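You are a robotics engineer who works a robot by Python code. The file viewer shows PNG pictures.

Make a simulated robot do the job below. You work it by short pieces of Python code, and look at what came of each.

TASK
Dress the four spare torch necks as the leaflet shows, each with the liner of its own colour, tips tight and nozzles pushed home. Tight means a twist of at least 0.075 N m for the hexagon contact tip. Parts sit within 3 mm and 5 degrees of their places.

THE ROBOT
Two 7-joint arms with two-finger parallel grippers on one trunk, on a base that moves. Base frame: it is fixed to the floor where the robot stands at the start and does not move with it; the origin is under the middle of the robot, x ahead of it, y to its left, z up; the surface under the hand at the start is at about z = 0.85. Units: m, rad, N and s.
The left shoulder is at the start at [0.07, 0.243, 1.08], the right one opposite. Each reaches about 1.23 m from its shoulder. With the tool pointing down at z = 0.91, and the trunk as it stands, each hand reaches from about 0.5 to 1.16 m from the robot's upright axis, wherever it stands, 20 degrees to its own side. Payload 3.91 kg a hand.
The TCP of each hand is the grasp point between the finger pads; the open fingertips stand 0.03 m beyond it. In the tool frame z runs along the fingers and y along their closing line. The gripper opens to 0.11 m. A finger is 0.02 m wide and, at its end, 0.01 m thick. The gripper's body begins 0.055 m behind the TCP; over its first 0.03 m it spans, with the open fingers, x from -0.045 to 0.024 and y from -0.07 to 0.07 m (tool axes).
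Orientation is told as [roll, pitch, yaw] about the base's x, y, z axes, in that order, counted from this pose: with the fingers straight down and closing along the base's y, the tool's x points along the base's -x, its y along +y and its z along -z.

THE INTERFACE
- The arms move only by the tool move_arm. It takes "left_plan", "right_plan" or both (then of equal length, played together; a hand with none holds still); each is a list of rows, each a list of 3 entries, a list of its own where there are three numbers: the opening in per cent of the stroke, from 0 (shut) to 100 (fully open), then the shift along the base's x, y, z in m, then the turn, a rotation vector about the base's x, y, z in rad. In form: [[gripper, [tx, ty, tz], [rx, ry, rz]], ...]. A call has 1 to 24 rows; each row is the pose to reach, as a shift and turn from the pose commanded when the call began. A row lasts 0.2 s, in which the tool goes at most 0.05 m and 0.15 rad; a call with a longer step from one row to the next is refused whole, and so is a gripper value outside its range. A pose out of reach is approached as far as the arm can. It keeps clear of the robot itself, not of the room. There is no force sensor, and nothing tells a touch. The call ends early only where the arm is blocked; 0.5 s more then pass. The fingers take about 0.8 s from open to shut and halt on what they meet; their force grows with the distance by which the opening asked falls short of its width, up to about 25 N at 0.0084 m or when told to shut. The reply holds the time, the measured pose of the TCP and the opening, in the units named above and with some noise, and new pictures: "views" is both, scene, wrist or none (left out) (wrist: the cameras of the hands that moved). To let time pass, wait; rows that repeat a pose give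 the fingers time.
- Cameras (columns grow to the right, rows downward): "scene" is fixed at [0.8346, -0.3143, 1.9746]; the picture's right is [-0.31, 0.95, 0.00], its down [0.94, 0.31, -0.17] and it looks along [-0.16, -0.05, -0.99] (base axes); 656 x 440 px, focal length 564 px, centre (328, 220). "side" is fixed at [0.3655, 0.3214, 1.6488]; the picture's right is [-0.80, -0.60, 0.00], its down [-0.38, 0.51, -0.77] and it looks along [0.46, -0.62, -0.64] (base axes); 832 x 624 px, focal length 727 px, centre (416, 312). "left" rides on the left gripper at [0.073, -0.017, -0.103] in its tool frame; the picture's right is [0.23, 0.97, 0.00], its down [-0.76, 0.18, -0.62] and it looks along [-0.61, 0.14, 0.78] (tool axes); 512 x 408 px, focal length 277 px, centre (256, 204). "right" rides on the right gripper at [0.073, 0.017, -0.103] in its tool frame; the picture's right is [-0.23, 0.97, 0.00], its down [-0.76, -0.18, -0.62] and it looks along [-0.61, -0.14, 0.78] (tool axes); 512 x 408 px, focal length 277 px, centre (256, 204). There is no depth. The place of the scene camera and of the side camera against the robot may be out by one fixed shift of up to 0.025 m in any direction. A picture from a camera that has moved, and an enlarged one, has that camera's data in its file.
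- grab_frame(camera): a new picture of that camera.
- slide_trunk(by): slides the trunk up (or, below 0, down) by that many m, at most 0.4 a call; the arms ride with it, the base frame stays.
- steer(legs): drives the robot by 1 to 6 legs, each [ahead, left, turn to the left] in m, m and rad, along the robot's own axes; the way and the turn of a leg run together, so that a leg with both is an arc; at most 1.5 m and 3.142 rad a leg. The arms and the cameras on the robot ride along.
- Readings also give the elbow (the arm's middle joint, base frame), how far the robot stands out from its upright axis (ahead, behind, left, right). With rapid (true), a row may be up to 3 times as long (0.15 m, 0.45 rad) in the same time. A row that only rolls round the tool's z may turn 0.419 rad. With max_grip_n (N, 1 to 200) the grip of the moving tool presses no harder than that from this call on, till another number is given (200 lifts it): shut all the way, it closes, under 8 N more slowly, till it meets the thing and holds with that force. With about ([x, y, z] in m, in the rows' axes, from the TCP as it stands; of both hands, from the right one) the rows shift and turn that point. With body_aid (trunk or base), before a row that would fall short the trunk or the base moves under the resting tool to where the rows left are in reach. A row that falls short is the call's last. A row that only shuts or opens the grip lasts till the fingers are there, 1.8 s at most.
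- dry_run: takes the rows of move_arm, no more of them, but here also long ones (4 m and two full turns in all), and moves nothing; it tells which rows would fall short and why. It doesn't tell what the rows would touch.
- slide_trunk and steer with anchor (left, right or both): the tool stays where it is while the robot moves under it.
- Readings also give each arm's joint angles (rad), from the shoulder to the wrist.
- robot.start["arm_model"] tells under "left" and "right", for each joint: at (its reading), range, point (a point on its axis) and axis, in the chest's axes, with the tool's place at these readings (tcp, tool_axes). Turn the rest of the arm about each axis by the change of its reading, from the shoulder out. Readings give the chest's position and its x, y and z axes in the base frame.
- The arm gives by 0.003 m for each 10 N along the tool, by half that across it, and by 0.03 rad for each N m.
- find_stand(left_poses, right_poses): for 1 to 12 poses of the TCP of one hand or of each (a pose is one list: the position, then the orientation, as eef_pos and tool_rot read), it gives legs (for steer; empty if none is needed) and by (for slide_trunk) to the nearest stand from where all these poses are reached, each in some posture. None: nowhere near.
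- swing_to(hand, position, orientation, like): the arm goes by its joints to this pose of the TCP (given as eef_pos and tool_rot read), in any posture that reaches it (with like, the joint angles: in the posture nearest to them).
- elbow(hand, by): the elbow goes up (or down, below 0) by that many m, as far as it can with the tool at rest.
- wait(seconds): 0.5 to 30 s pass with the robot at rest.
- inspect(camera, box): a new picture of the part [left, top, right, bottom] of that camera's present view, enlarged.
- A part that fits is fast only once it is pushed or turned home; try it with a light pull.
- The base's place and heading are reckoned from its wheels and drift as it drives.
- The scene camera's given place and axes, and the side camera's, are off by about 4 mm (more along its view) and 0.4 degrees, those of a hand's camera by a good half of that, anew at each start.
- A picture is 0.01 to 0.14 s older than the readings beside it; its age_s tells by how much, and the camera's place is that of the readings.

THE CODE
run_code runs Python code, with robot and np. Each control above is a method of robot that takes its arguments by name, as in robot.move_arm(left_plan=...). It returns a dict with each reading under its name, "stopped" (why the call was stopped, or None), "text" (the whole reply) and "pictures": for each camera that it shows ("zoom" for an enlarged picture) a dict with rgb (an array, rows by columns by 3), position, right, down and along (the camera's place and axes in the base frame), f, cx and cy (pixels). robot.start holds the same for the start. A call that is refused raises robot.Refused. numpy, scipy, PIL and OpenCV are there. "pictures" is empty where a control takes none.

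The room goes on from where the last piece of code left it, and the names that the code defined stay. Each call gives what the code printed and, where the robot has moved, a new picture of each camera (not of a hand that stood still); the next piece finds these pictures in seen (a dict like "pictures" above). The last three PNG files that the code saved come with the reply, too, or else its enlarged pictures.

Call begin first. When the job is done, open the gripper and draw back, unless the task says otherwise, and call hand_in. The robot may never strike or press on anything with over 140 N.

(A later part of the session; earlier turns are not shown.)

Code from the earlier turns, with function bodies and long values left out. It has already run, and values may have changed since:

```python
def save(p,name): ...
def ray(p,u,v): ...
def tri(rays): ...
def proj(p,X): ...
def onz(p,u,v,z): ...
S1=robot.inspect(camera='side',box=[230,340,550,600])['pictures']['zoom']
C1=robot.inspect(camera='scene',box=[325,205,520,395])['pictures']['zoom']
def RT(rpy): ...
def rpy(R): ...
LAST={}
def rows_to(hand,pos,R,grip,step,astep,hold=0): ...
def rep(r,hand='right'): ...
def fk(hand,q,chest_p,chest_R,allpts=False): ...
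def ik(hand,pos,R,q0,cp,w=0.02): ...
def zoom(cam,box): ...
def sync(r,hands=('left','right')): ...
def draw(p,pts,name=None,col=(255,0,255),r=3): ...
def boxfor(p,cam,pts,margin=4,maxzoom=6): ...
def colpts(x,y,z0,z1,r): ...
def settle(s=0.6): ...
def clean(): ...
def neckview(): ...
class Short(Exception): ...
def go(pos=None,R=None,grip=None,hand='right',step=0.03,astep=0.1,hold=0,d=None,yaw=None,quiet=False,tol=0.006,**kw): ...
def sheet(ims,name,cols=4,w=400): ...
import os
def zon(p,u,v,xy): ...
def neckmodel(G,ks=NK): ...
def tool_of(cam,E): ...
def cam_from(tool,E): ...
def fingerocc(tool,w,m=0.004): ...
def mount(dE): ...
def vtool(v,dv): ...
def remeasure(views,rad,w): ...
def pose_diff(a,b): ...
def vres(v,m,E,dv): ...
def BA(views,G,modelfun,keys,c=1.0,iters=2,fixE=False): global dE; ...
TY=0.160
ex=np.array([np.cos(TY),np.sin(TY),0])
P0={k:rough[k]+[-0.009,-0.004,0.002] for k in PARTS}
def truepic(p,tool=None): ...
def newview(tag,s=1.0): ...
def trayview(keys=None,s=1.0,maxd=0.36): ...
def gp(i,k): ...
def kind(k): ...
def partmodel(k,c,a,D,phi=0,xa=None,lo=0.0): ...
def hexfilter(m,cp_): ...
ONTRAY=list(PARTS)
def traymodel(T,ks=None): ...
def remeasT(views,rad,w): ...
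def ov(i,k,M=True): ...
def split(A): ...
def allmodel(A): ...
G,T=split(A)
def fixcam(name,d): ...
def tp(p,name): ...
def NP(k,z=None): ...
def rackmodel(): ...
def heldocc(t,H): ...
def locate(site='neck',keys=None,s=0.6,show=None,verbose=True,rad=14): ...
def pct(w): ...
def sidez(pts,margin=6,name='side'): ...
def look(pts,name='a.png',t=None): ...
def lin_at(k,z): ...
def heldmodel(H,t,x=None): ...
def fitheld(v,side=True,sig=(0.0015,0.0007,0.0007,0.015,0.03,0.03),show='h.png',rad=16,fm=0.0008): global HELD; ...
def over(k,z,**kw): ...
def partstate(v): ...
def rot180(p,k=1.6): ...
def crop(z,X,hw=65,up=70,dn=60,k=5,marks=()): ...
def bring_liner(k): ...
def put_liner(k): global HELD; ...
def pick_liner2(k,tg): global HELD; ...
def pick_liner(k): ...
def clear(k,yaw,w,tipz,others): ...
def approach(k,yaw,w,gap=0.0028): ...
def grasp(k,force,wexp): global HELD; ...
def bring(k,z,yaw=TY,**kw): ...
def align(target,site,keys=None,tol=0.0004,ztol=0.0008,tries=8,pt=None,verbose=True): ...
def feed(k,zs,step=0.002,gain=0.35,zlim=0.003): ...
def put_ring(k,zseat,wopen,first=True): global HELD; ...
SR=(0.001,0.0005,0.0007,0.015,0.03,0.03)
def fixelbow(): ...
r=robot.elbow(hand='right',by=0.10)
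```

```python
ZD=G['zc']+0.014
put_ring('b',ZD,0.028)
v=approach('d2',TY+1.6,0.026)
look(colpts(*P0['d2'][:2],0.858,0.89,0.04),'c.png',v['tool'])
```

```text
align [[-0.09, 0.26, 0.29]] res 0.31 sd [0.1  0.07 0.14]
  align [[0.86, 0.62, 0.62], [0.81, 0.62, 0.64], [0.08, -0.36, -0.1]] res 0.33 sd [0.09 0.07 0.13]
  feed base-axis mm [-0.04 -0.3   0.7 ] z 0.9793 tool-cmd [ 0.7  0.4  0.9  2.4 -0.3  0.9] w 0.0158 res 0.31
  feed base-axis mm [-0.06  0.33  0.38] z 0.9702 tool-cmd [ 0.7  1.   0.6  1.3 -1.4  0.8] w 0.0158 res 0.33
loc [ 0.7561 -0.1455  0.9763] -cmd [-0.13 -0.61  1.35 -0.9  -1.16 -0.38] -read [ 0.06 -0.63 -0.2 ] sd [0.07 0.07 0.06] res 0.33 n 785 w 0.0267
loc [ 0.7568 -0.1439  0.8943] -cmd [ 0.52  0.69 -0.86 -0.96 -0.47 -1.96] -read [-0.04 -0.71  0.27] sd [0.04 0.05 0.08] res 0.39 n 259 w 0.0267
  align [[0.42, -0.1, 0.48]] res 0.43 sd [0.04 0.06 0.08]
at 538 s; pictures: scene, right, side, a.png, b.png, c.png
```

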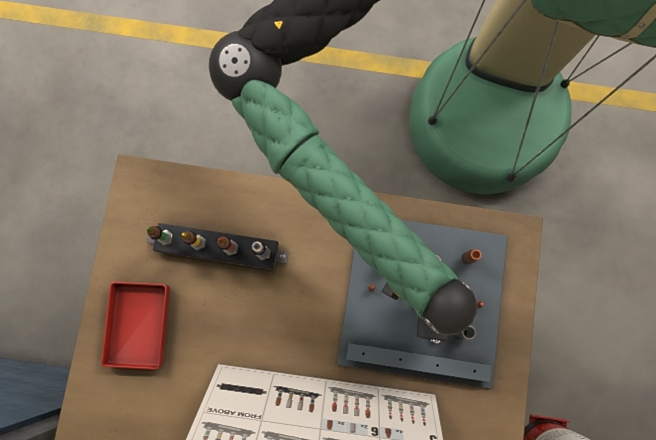

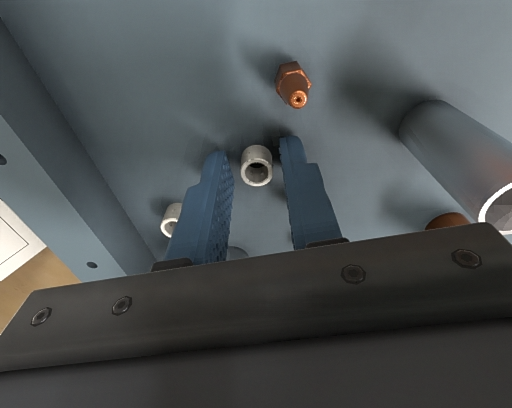

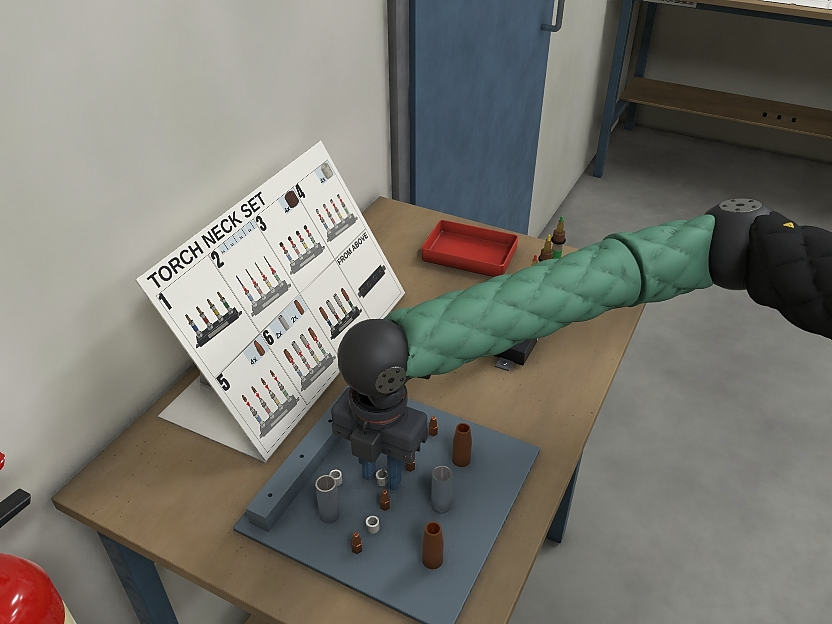

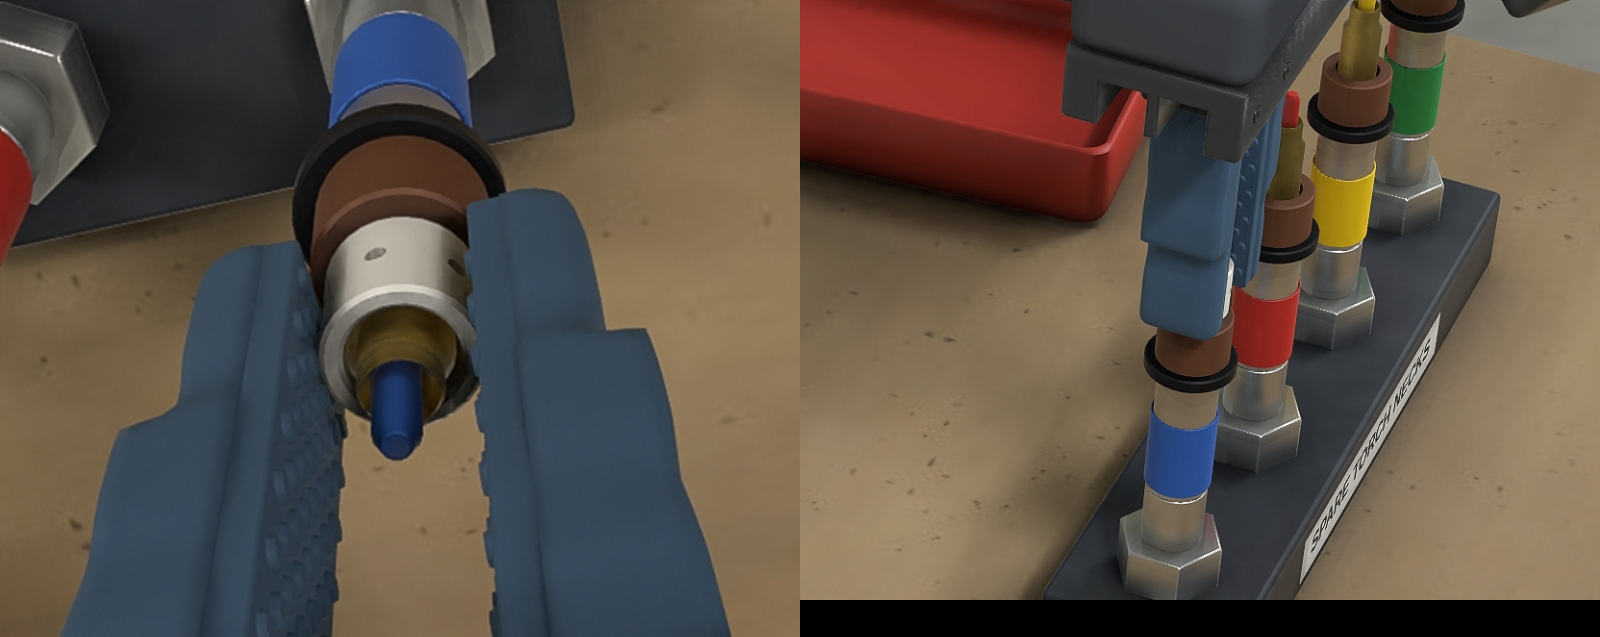

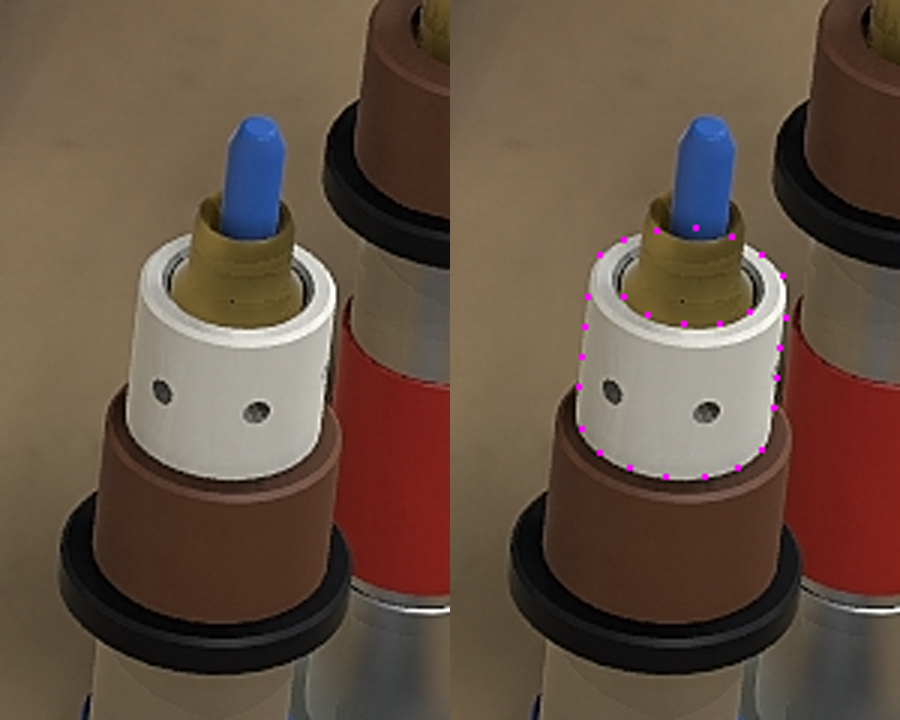

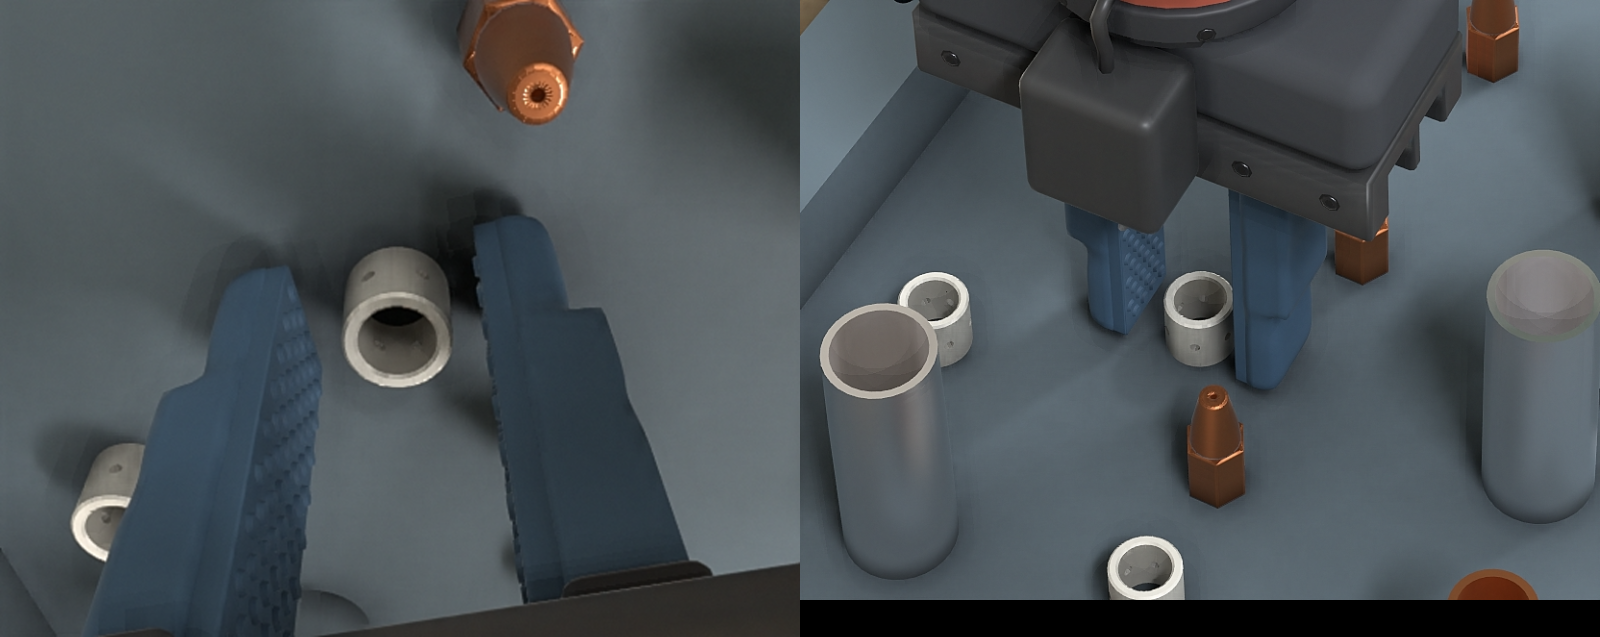

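```python
SR=(0.001,0.0005,0.0007,0.01,0.01,0.03)
def chk(H): assert abs(H['c'][0])<0.002 and abs(H['c'][1])<0.001 and np.hypot(*H['a'][:2])<0.04,H
grasp('d2',10,0.0164)
chk(bring('r',G['zt']+0.025,sig=SR))
put_ring('r',ZD,0.028);os.remove('a.png')
```

```text
t 541.0 right pos [0.7564, -0.1453, 0.8914] err mm [ 0.5 -0.1 -0.3] rot [0.003, 0.005, 1.761] w 0.0157 q [1.246, 0.716, -1.45, 1.808, 1.302, -1.536, -0.677]
loc [ 0.7622 -0.5395  1.0483] -cmd [ 0.21 -0.33  0.34 -1.38  0.43  2.7 ] -read [0.3  0.14 0.22] sd [0.08 0.08 0.08] res 0.23 n 832 w 0.0157
held d2 c [-0.04  0.03 35.84] a [ 0.0144  0.0009 -0.9999] phi 0.000 dx [  0.36   0.04   2.57   1.33 -12.18   0.  ] sd [ 0.15  0.06  0.26  4.77  4.76 30.  ] res 0.50 [128, 26]
  align [[0.78, 0.03, -0.08]] res 0.23 sd [0.08 0.08 0.08]
  align [[0.62, 0.25, 0.11], [0.61, 0.28, 0.09], [0.61, 0.28, 0.12], [-0.56, 0.01, 0.53], [0.23, 0.37, 0.76]] res 0.24 sd [0.07 0.08 0.08]
  feed base-axis mm [0.08 0.49 0.27] z 0.9789 tool-cmd [ 1.2  0.9  0.6 -1.8  1.3  2.7] w 0.0157 res 0.24
  feed base-axis mm [-0.33  0.41  0.6 ] z 0.9704 tool-cmd [ 0.8  1.   0.8 -1.4  0.3  2.8] w 0.0157 res 0.25
at 566 s; pictures: scene, right, side, h.png, b.png
```

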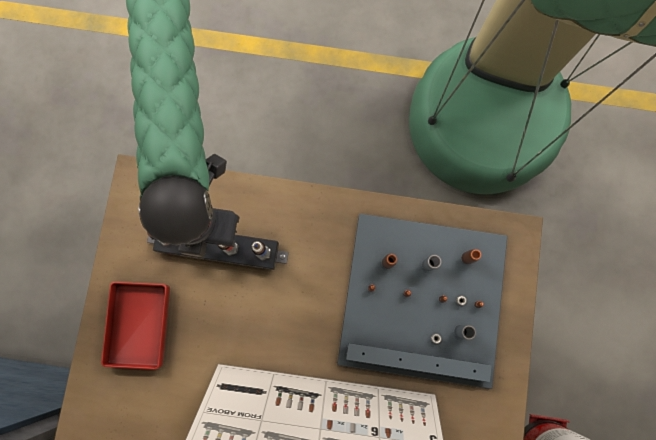

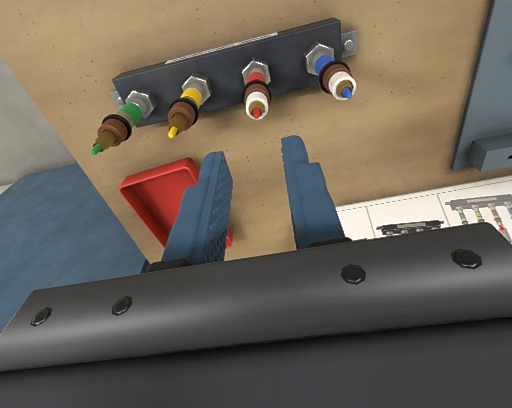

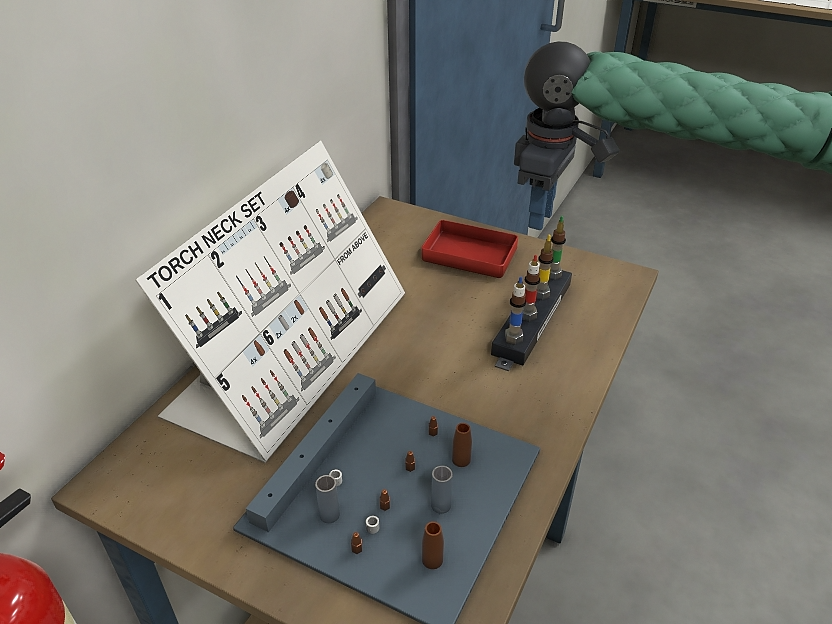

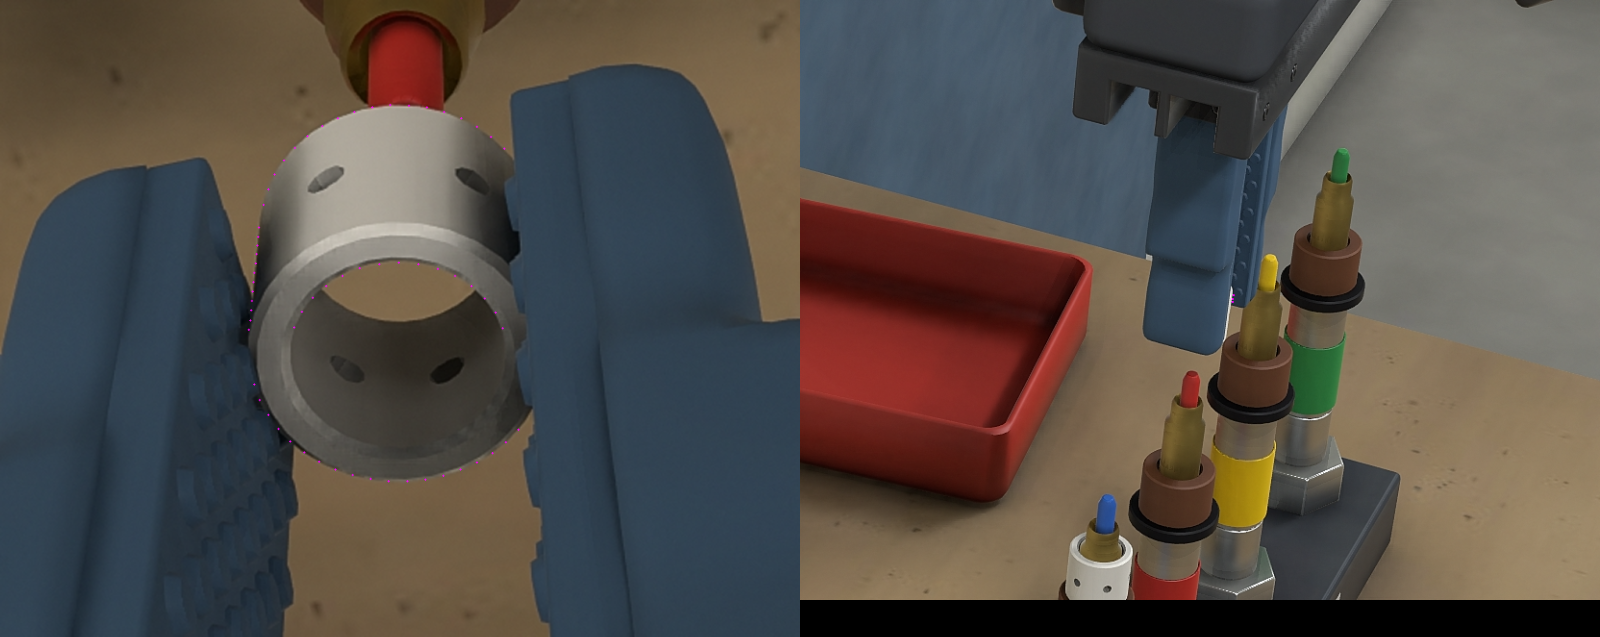

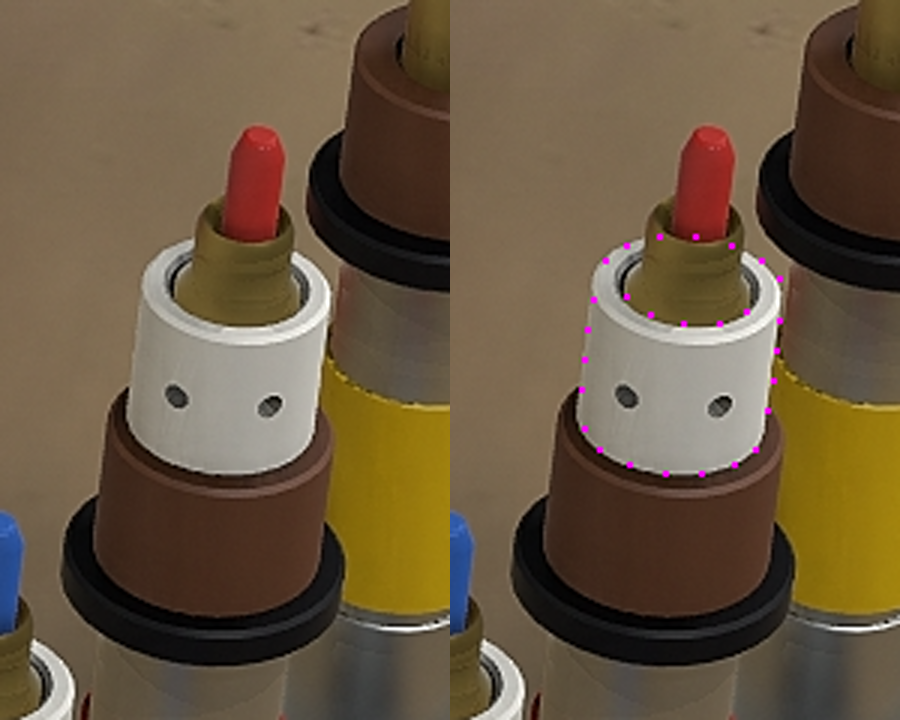

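```python
v=approach('d3',TY-0.4,0.026)
grasp('d3',10,0.0164)
chk(bring('y',G['zt']+0.025,sig=SR,show=None))
put_ring('y',ZD,0.028);os.remove('a.png')
```

```text
loc [ 0.8071 -0.1078  0.9761] -cmd [ 1.94  0.63  1.07 -2.07  2.65  4.1 ] -read [ 0.49 -0.11  0.64] sd [0.07 0.06 0.11] res 0.45 n 578 w 0.0266
loc [ 0.8051 -0.1093  0.8951] -cmd [ 0.96 -0.62 -0.05 -2.63  2.08  3.52] -read [ 0.06 -0.15 -0.35] sd [0.02 0.02 0.06] res 0.40 n 462 w 0.0266
  align [[-0.44, -0.36, 0.54]] res 0.45 sd [0.02 0.02 0.05]
t 578.7 right pos [0.8044, -0.1079, 0.8912] err mm [ 0.2  0.3 -0. ] rot [-0.002, -0.002, -0.234] w 0.0151 q [1.225, 0.609, -1.395, 1.674, 1.279, -1.569, 1.274]
loc [ 0.7723 -0.6012  1.0481] -cmd [ 0.    1.01  0.13 -0.16  4.27 -1.84] -read [-0.65  0.29  0.44] sd [0.08 0.08 0.08] res 0.23 n 798 w 0.0151
held d3 c [-0.71 -0.06 34.01] a [ 0.0124 -0.002  -0.9999] phi 0.000 dx [ -0.17  -0.05   0.68   1.05 -10.82   0.  ] sd [ 0.18  0.07  0.31  5.62  5.22 30.  ] res 0.49 [123, 0]
  align [[0.43, -0.12, 0.54]] res 0.22 sd [0.08 0.08 0.08]
  align [[-0.42, 0.33, -0.05], [-0.42, 0.39, 0.08], [-0.45, -0.48, -0.43], [-0.44, -0.42, -0.43], [0.34, -0.35, -0.44]] res 0.24 sd [0.08 0.08 0.08]
  feed base-axis mm [ 0.27 -0.1   0.36] z 0.9790 tool-cmd [-0.1 -0.   0.2 -0.5  4.1 -2. ] w 0.0151 res 0.25
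  feed base-axis mm [0.37 0.29 0.68] z 0.9705 tool-cmd [ 0.2  0.3  0.7 -0.7  6.6 -2. ] w 0.0151 res 0.26
at 603 s; pictures: scene, right, side, b.png
```

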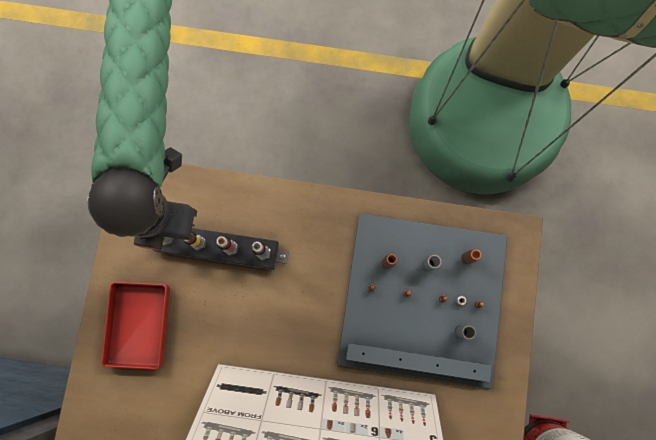

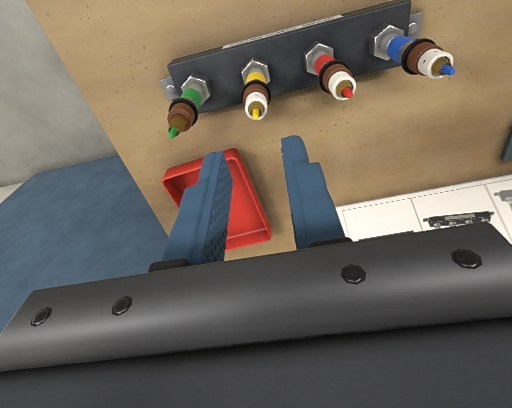

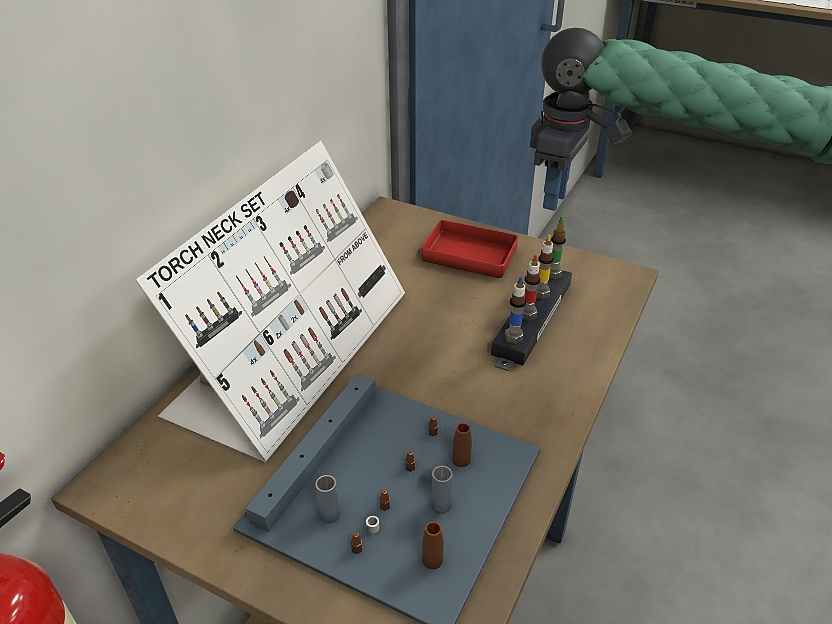

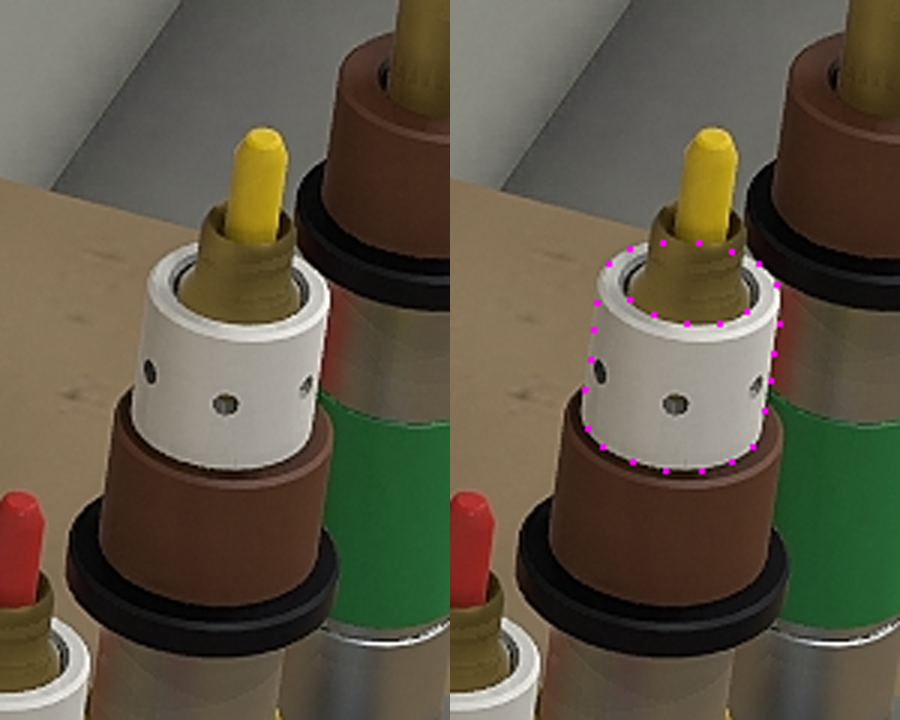

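```python
v=approach('d4',TY+1.62,0.026)
look(colpts(*P0['d4'][:2],0.858,0.89,0.04),'c.png',v['tool'])
grasp('d4',10,0.0164)
chk(bring('g',G['zt']+0.025,sig=SR,show=None))
put_ring('g',ZD,0.028);os.remove('a.png')
```

```text
loc [ 0.7215 -0.0797  0.9738] -cmd [ 0.72  1.94 -1.23 -5.32  2.39 -2.46] -read [-0.06 -0.79  0.11] sd [0.09 0.07 0.06] res 0.32 n 680 w 0.0267
loc [ 0.7212 -0.0824  0.8949] -cmd [ 0.78  0.22 -0.24 -4.57  1.76 -2.42] -read [ 1.13 -0.37  0.23] sd [0.03 0.02 0.05] res 0.32 n 451 w 0.0267
  align [[0.18, 0.39, 0.11]] res 0.39 sd [0.03 0.03 0.06]
t 616.5 right pos [0.7192, -0.0822, 0.8921] err mm [-1.  -0.1  0.8] rot [0.0, -0.002, 1.776] w 0.0153 q [1.239, 0.646, -1.459, 1.871, 1.285, -1.555, -0.565]
loc [ 0.7845 -0.665   1.0469] -cmd [ 1.94  0.35 -0.65 -2.5  -2.01  1.4 ] -read [-0.05  0.12  0.61] sd [0.1  0.07 0.12] res 0.24 n 639 w 0.0153
held d4 c [ 0.57 -0.04 32.78] a [ 0.0033  0.0022 -1.    ] phi 0.000 dx [ 0.34 -0.05 -0.14 -0.83  0.9   0.  ] sd [ 0.11  0.05  0.19  4.56  4.26 30.  ] res 0.34 [127, 25]
  align [[0.82, 0.21, 0.11]] res 0.21 sd [0.1  0.08 0.12]
  align [[0.05, 0.13, -0.25]] res 0.20 sd [0.1  0.08 0.12]
  feed base-axis mm [0.21 0.18 0.46] z 0.9791 tool-cmd [ 1.1  0.4  0.3 -2.5 -2.3  1.2] w 0.0153 res 0.19
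  feed base-axis mm [-0.21 -0.02 -0.34] z 0.9695 tool-cmd [ 0.8  0.3 -0.2 -2.6 -1.9  1.1] w 0.0153 res 0.22
at 638 s; pictures: scene, right, side, c.png, b.png
```

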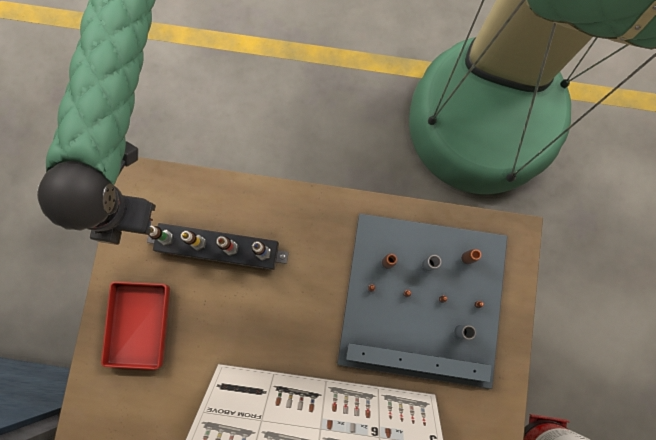

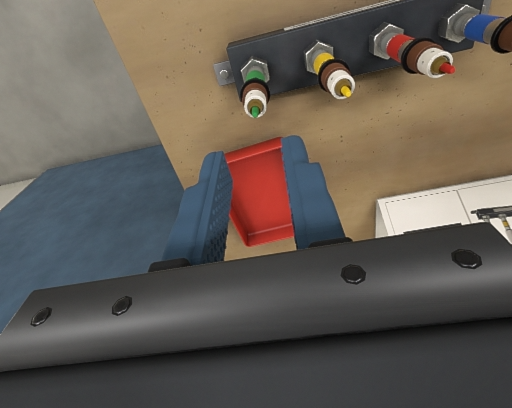

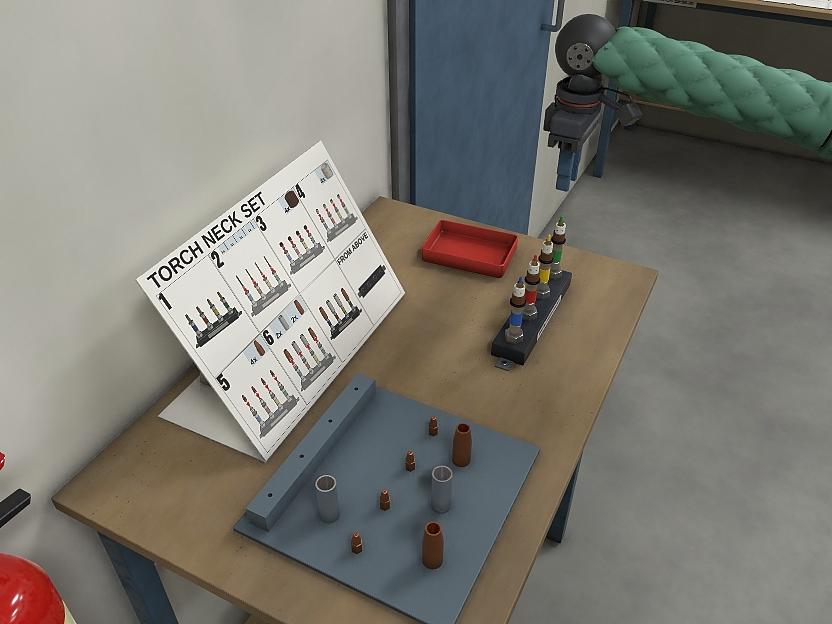

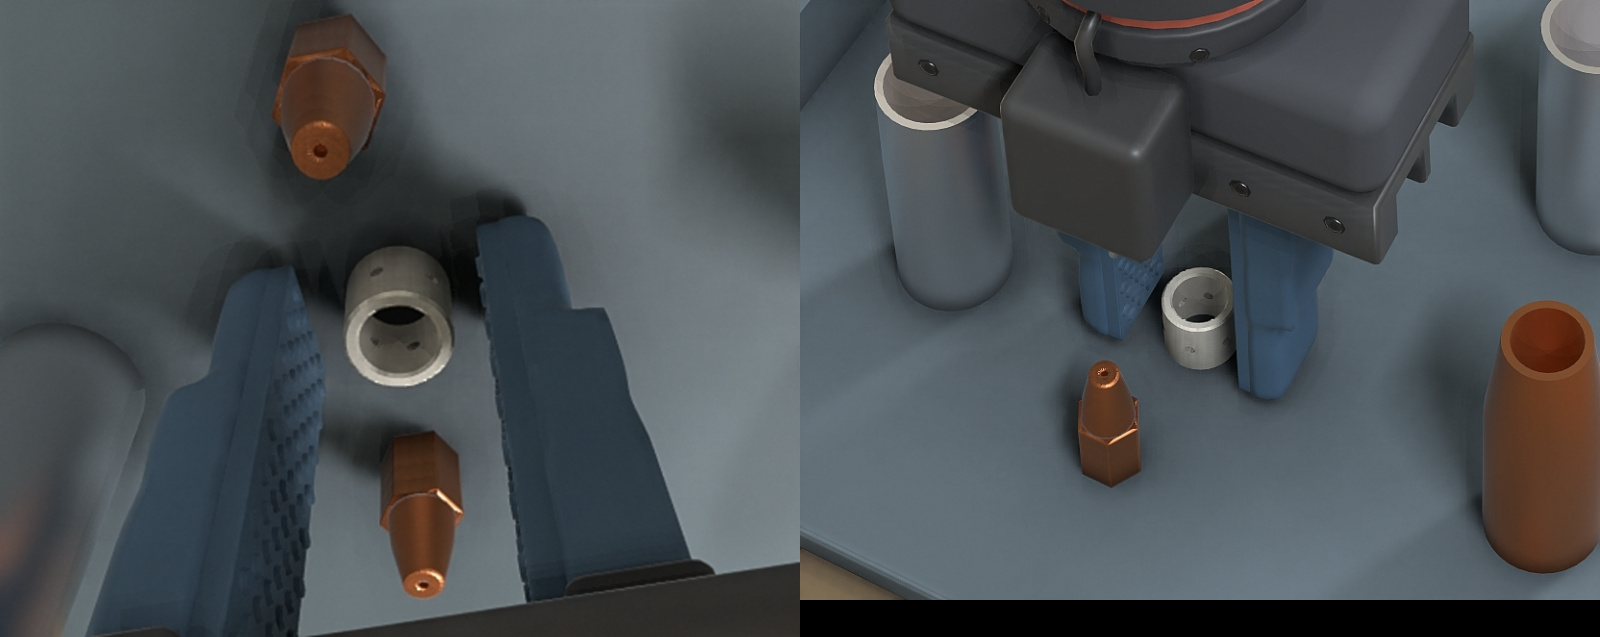

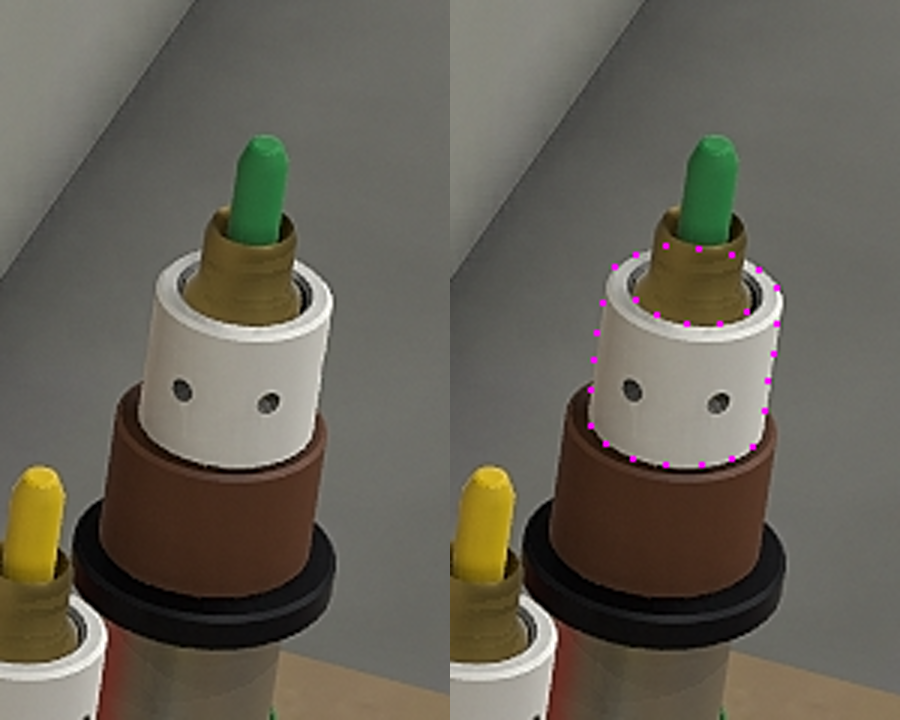

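```python
def grasp_tip(k):
    grasp(k,14,0.0124)
ST=(0.001,0.0005,0.0007,0.012,0.015,0.03)
v=approach('t1',TY,0.026,gap=0.003)
look(colpts(*P0['t1'][:2],0.858,0.89,0.025),'c.png',v['tool'])
grasp_tip('t1')
chk(bring('b',G['zt']+0.025,sig=ST))
```

```text
loc [ 0.7515 -0.2534  0.9769] -cmd [0.33 0.62 1.94 1.62 3.49 0.12] -read [0.54 0.88 0.25] sd [0.05 0.05 0.11] res 0.33 n 404 w 0.0265
loc [ 0.7515 -0.2526  0.8964] -cmd [ 0.51  1.7   0.97  1.95  4.04 -0.32] -read [-0.61 -0.38  0.82] sd [0.03 0.03 0.07] res 0.31 n 318 w 0.0265
  align [[0.64, -0.65, -0.32], [-0.19, -0.62, 0.4], [-0.19, -0.23, 0.12]] res 0.31 sd [0.04 0.03 0.07]
t 652.4 right pos [0.7506, -0.2544, 0.8917] err mm [0.1 0.2 1.1] rot [0.0, 0.002, 0.16] w 0.012 q [1.196, 0.883, -1.379, 1.845, 1.311, -1.532, 0.782]
loc [ 0.7519 -0.4764  1.0469] -cmd [ 0.15 -0.39 -0.82  0.76  1.31 -0.03] -read [ 0.13 -0.09  0.3 ] sd [0.11 0.09 0.14] res 0.36 n 736 w 0.0120
held t1 c [-0.3   0.07 33.13] a [ 0.0019 -0.0015 -1.    ] phi -0.005 dx [ 0.03  0.02  0.01 -3.91  1.85 -4.83] sd [ 0.3   0.09  0.51  3.09  5.25 21.77] res 0.25 [93, 0]
at 661 s; pictures: scene, right, side, c.png, h.png
```

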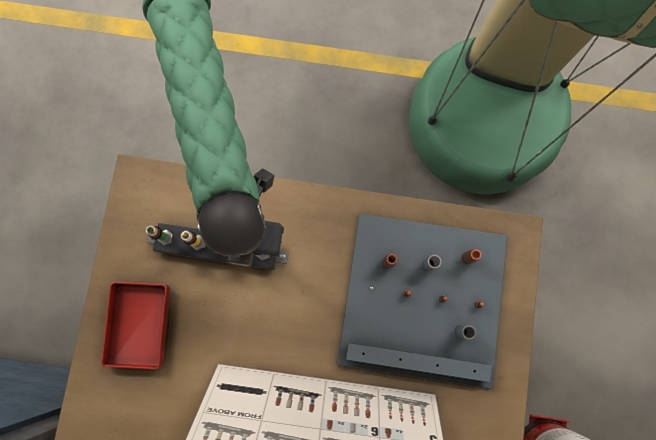

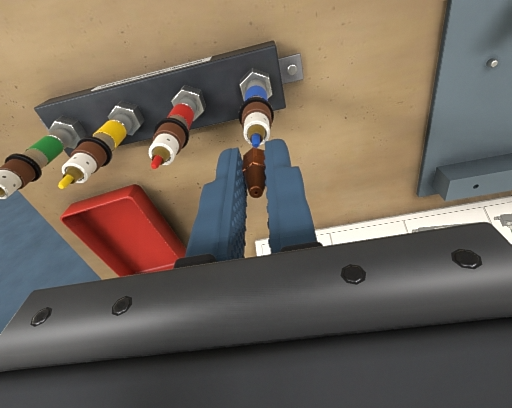

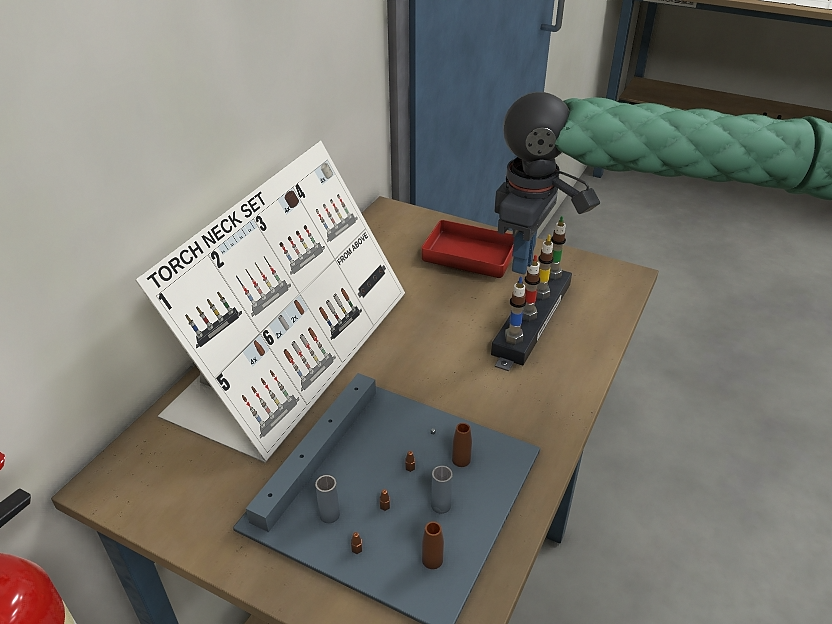

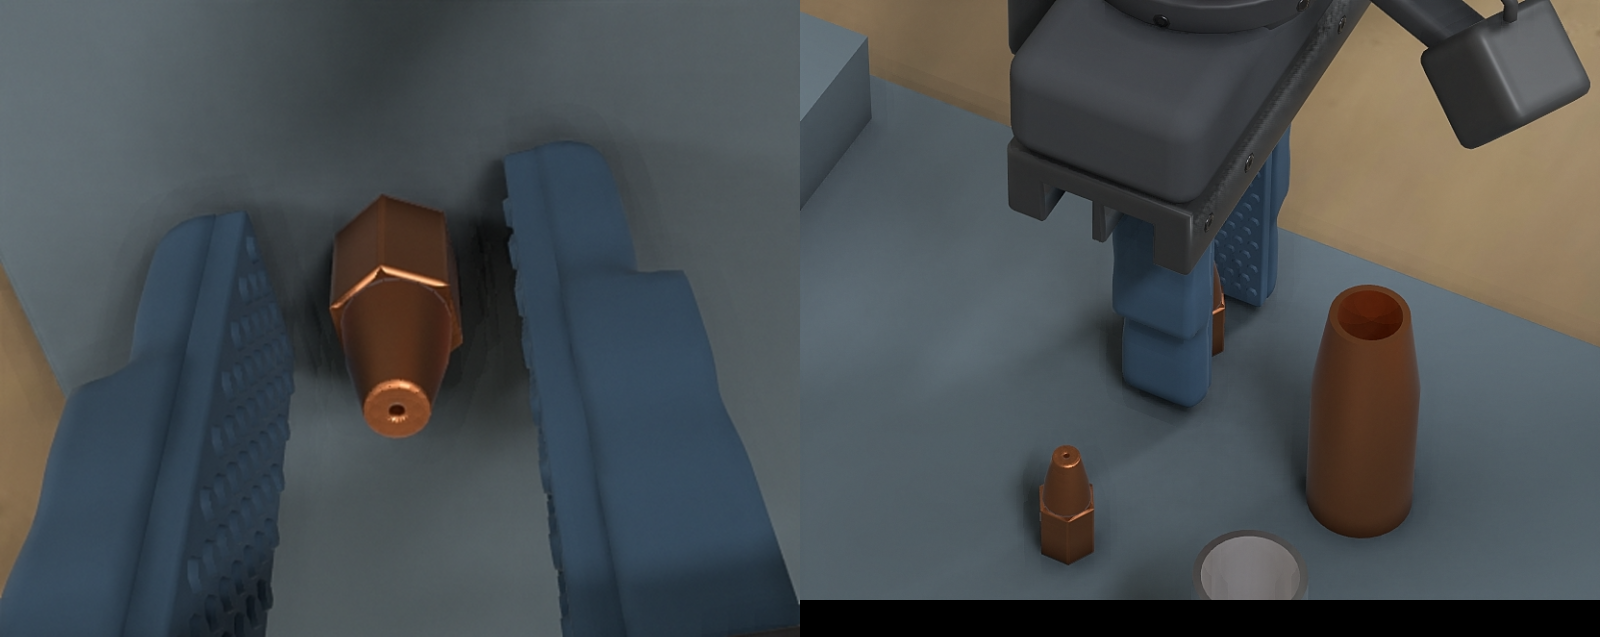

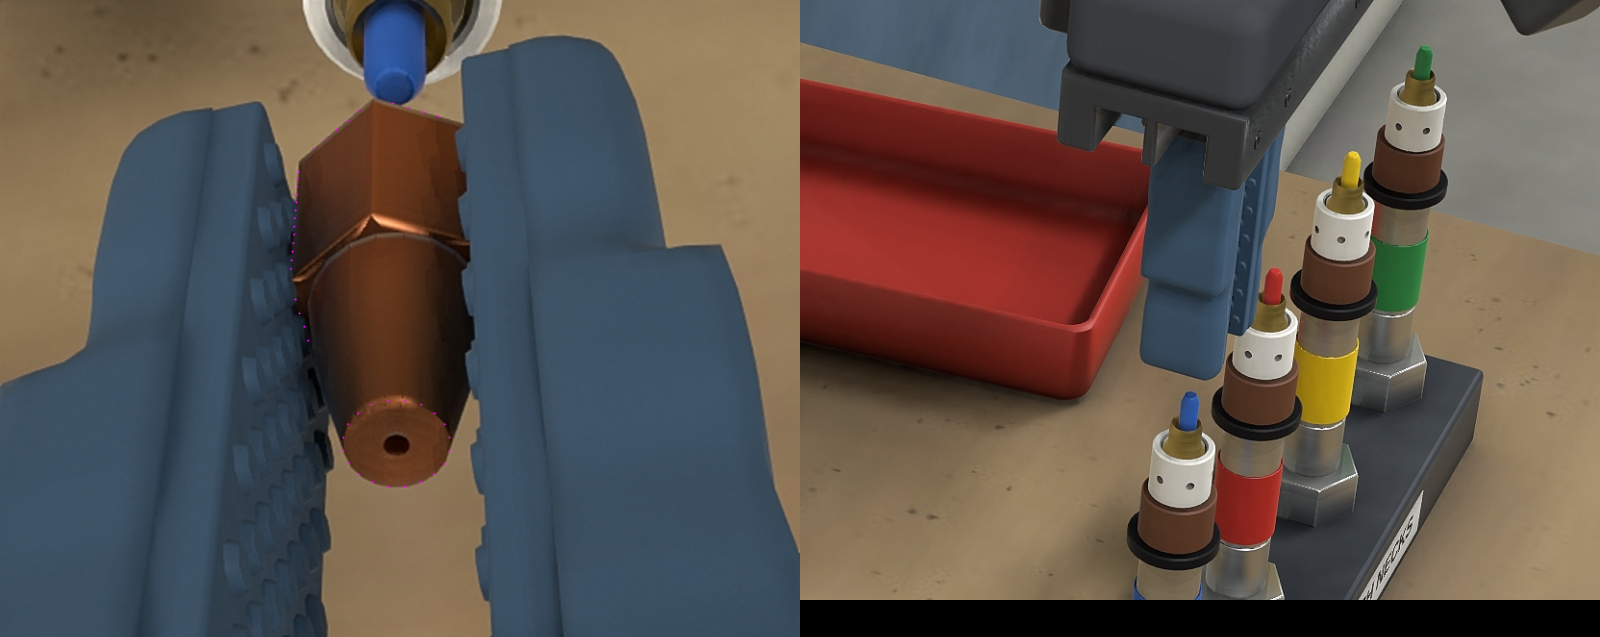

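```python
YS=2.05
go(yaw=YS,quiet=True,astep=0.15)
v=locate();fitheld(v,sig=ST)
v=over('b',G['zt']+0.0125,ztol=0.001,tol=0.0006,tries=5)
v=over('b',G['zt']+0.002,ztol=0.0008,tol=0.0004,tries=10)
look(colpts(*NP('b')[:2],0.97,1.02,0.015),'a.png',v['tool'])
```

```text
loc [ 0.7523 -0.4758  1.0486] -cmd [0.53 0.25 0.87 2.1  0.75 1.65] -read [ 0.21  0.13 -0.08] sd [0.13 0.09 0.33] res 0.33 n 216 w 0.0120
held t1 c [-0.83 -0.1  34.24] a [-0.0087 -0.0016 -1.    ] phi -0.001 dx [-0.68 -0.17  1.11 -0.05 10.61  4.27] sd [ 0.05  0.04  0.07  2.91  2.95 21.52] res 0.26 [91, 60]
  align [[0.38, 0.35, 0.49]] res 0.34 sd [0.13 0.07 0.34]
  align [[0.32, 0.47, -0.56], [0.56, -0.29, 0.01], [0.05, 0.91, 0.32], [0.24, 0.29, -0.64]] res 0.35 sd [0.13 0.08 0.34]
at 670 s; pictures: scene, right, side, h.png, a.png
```

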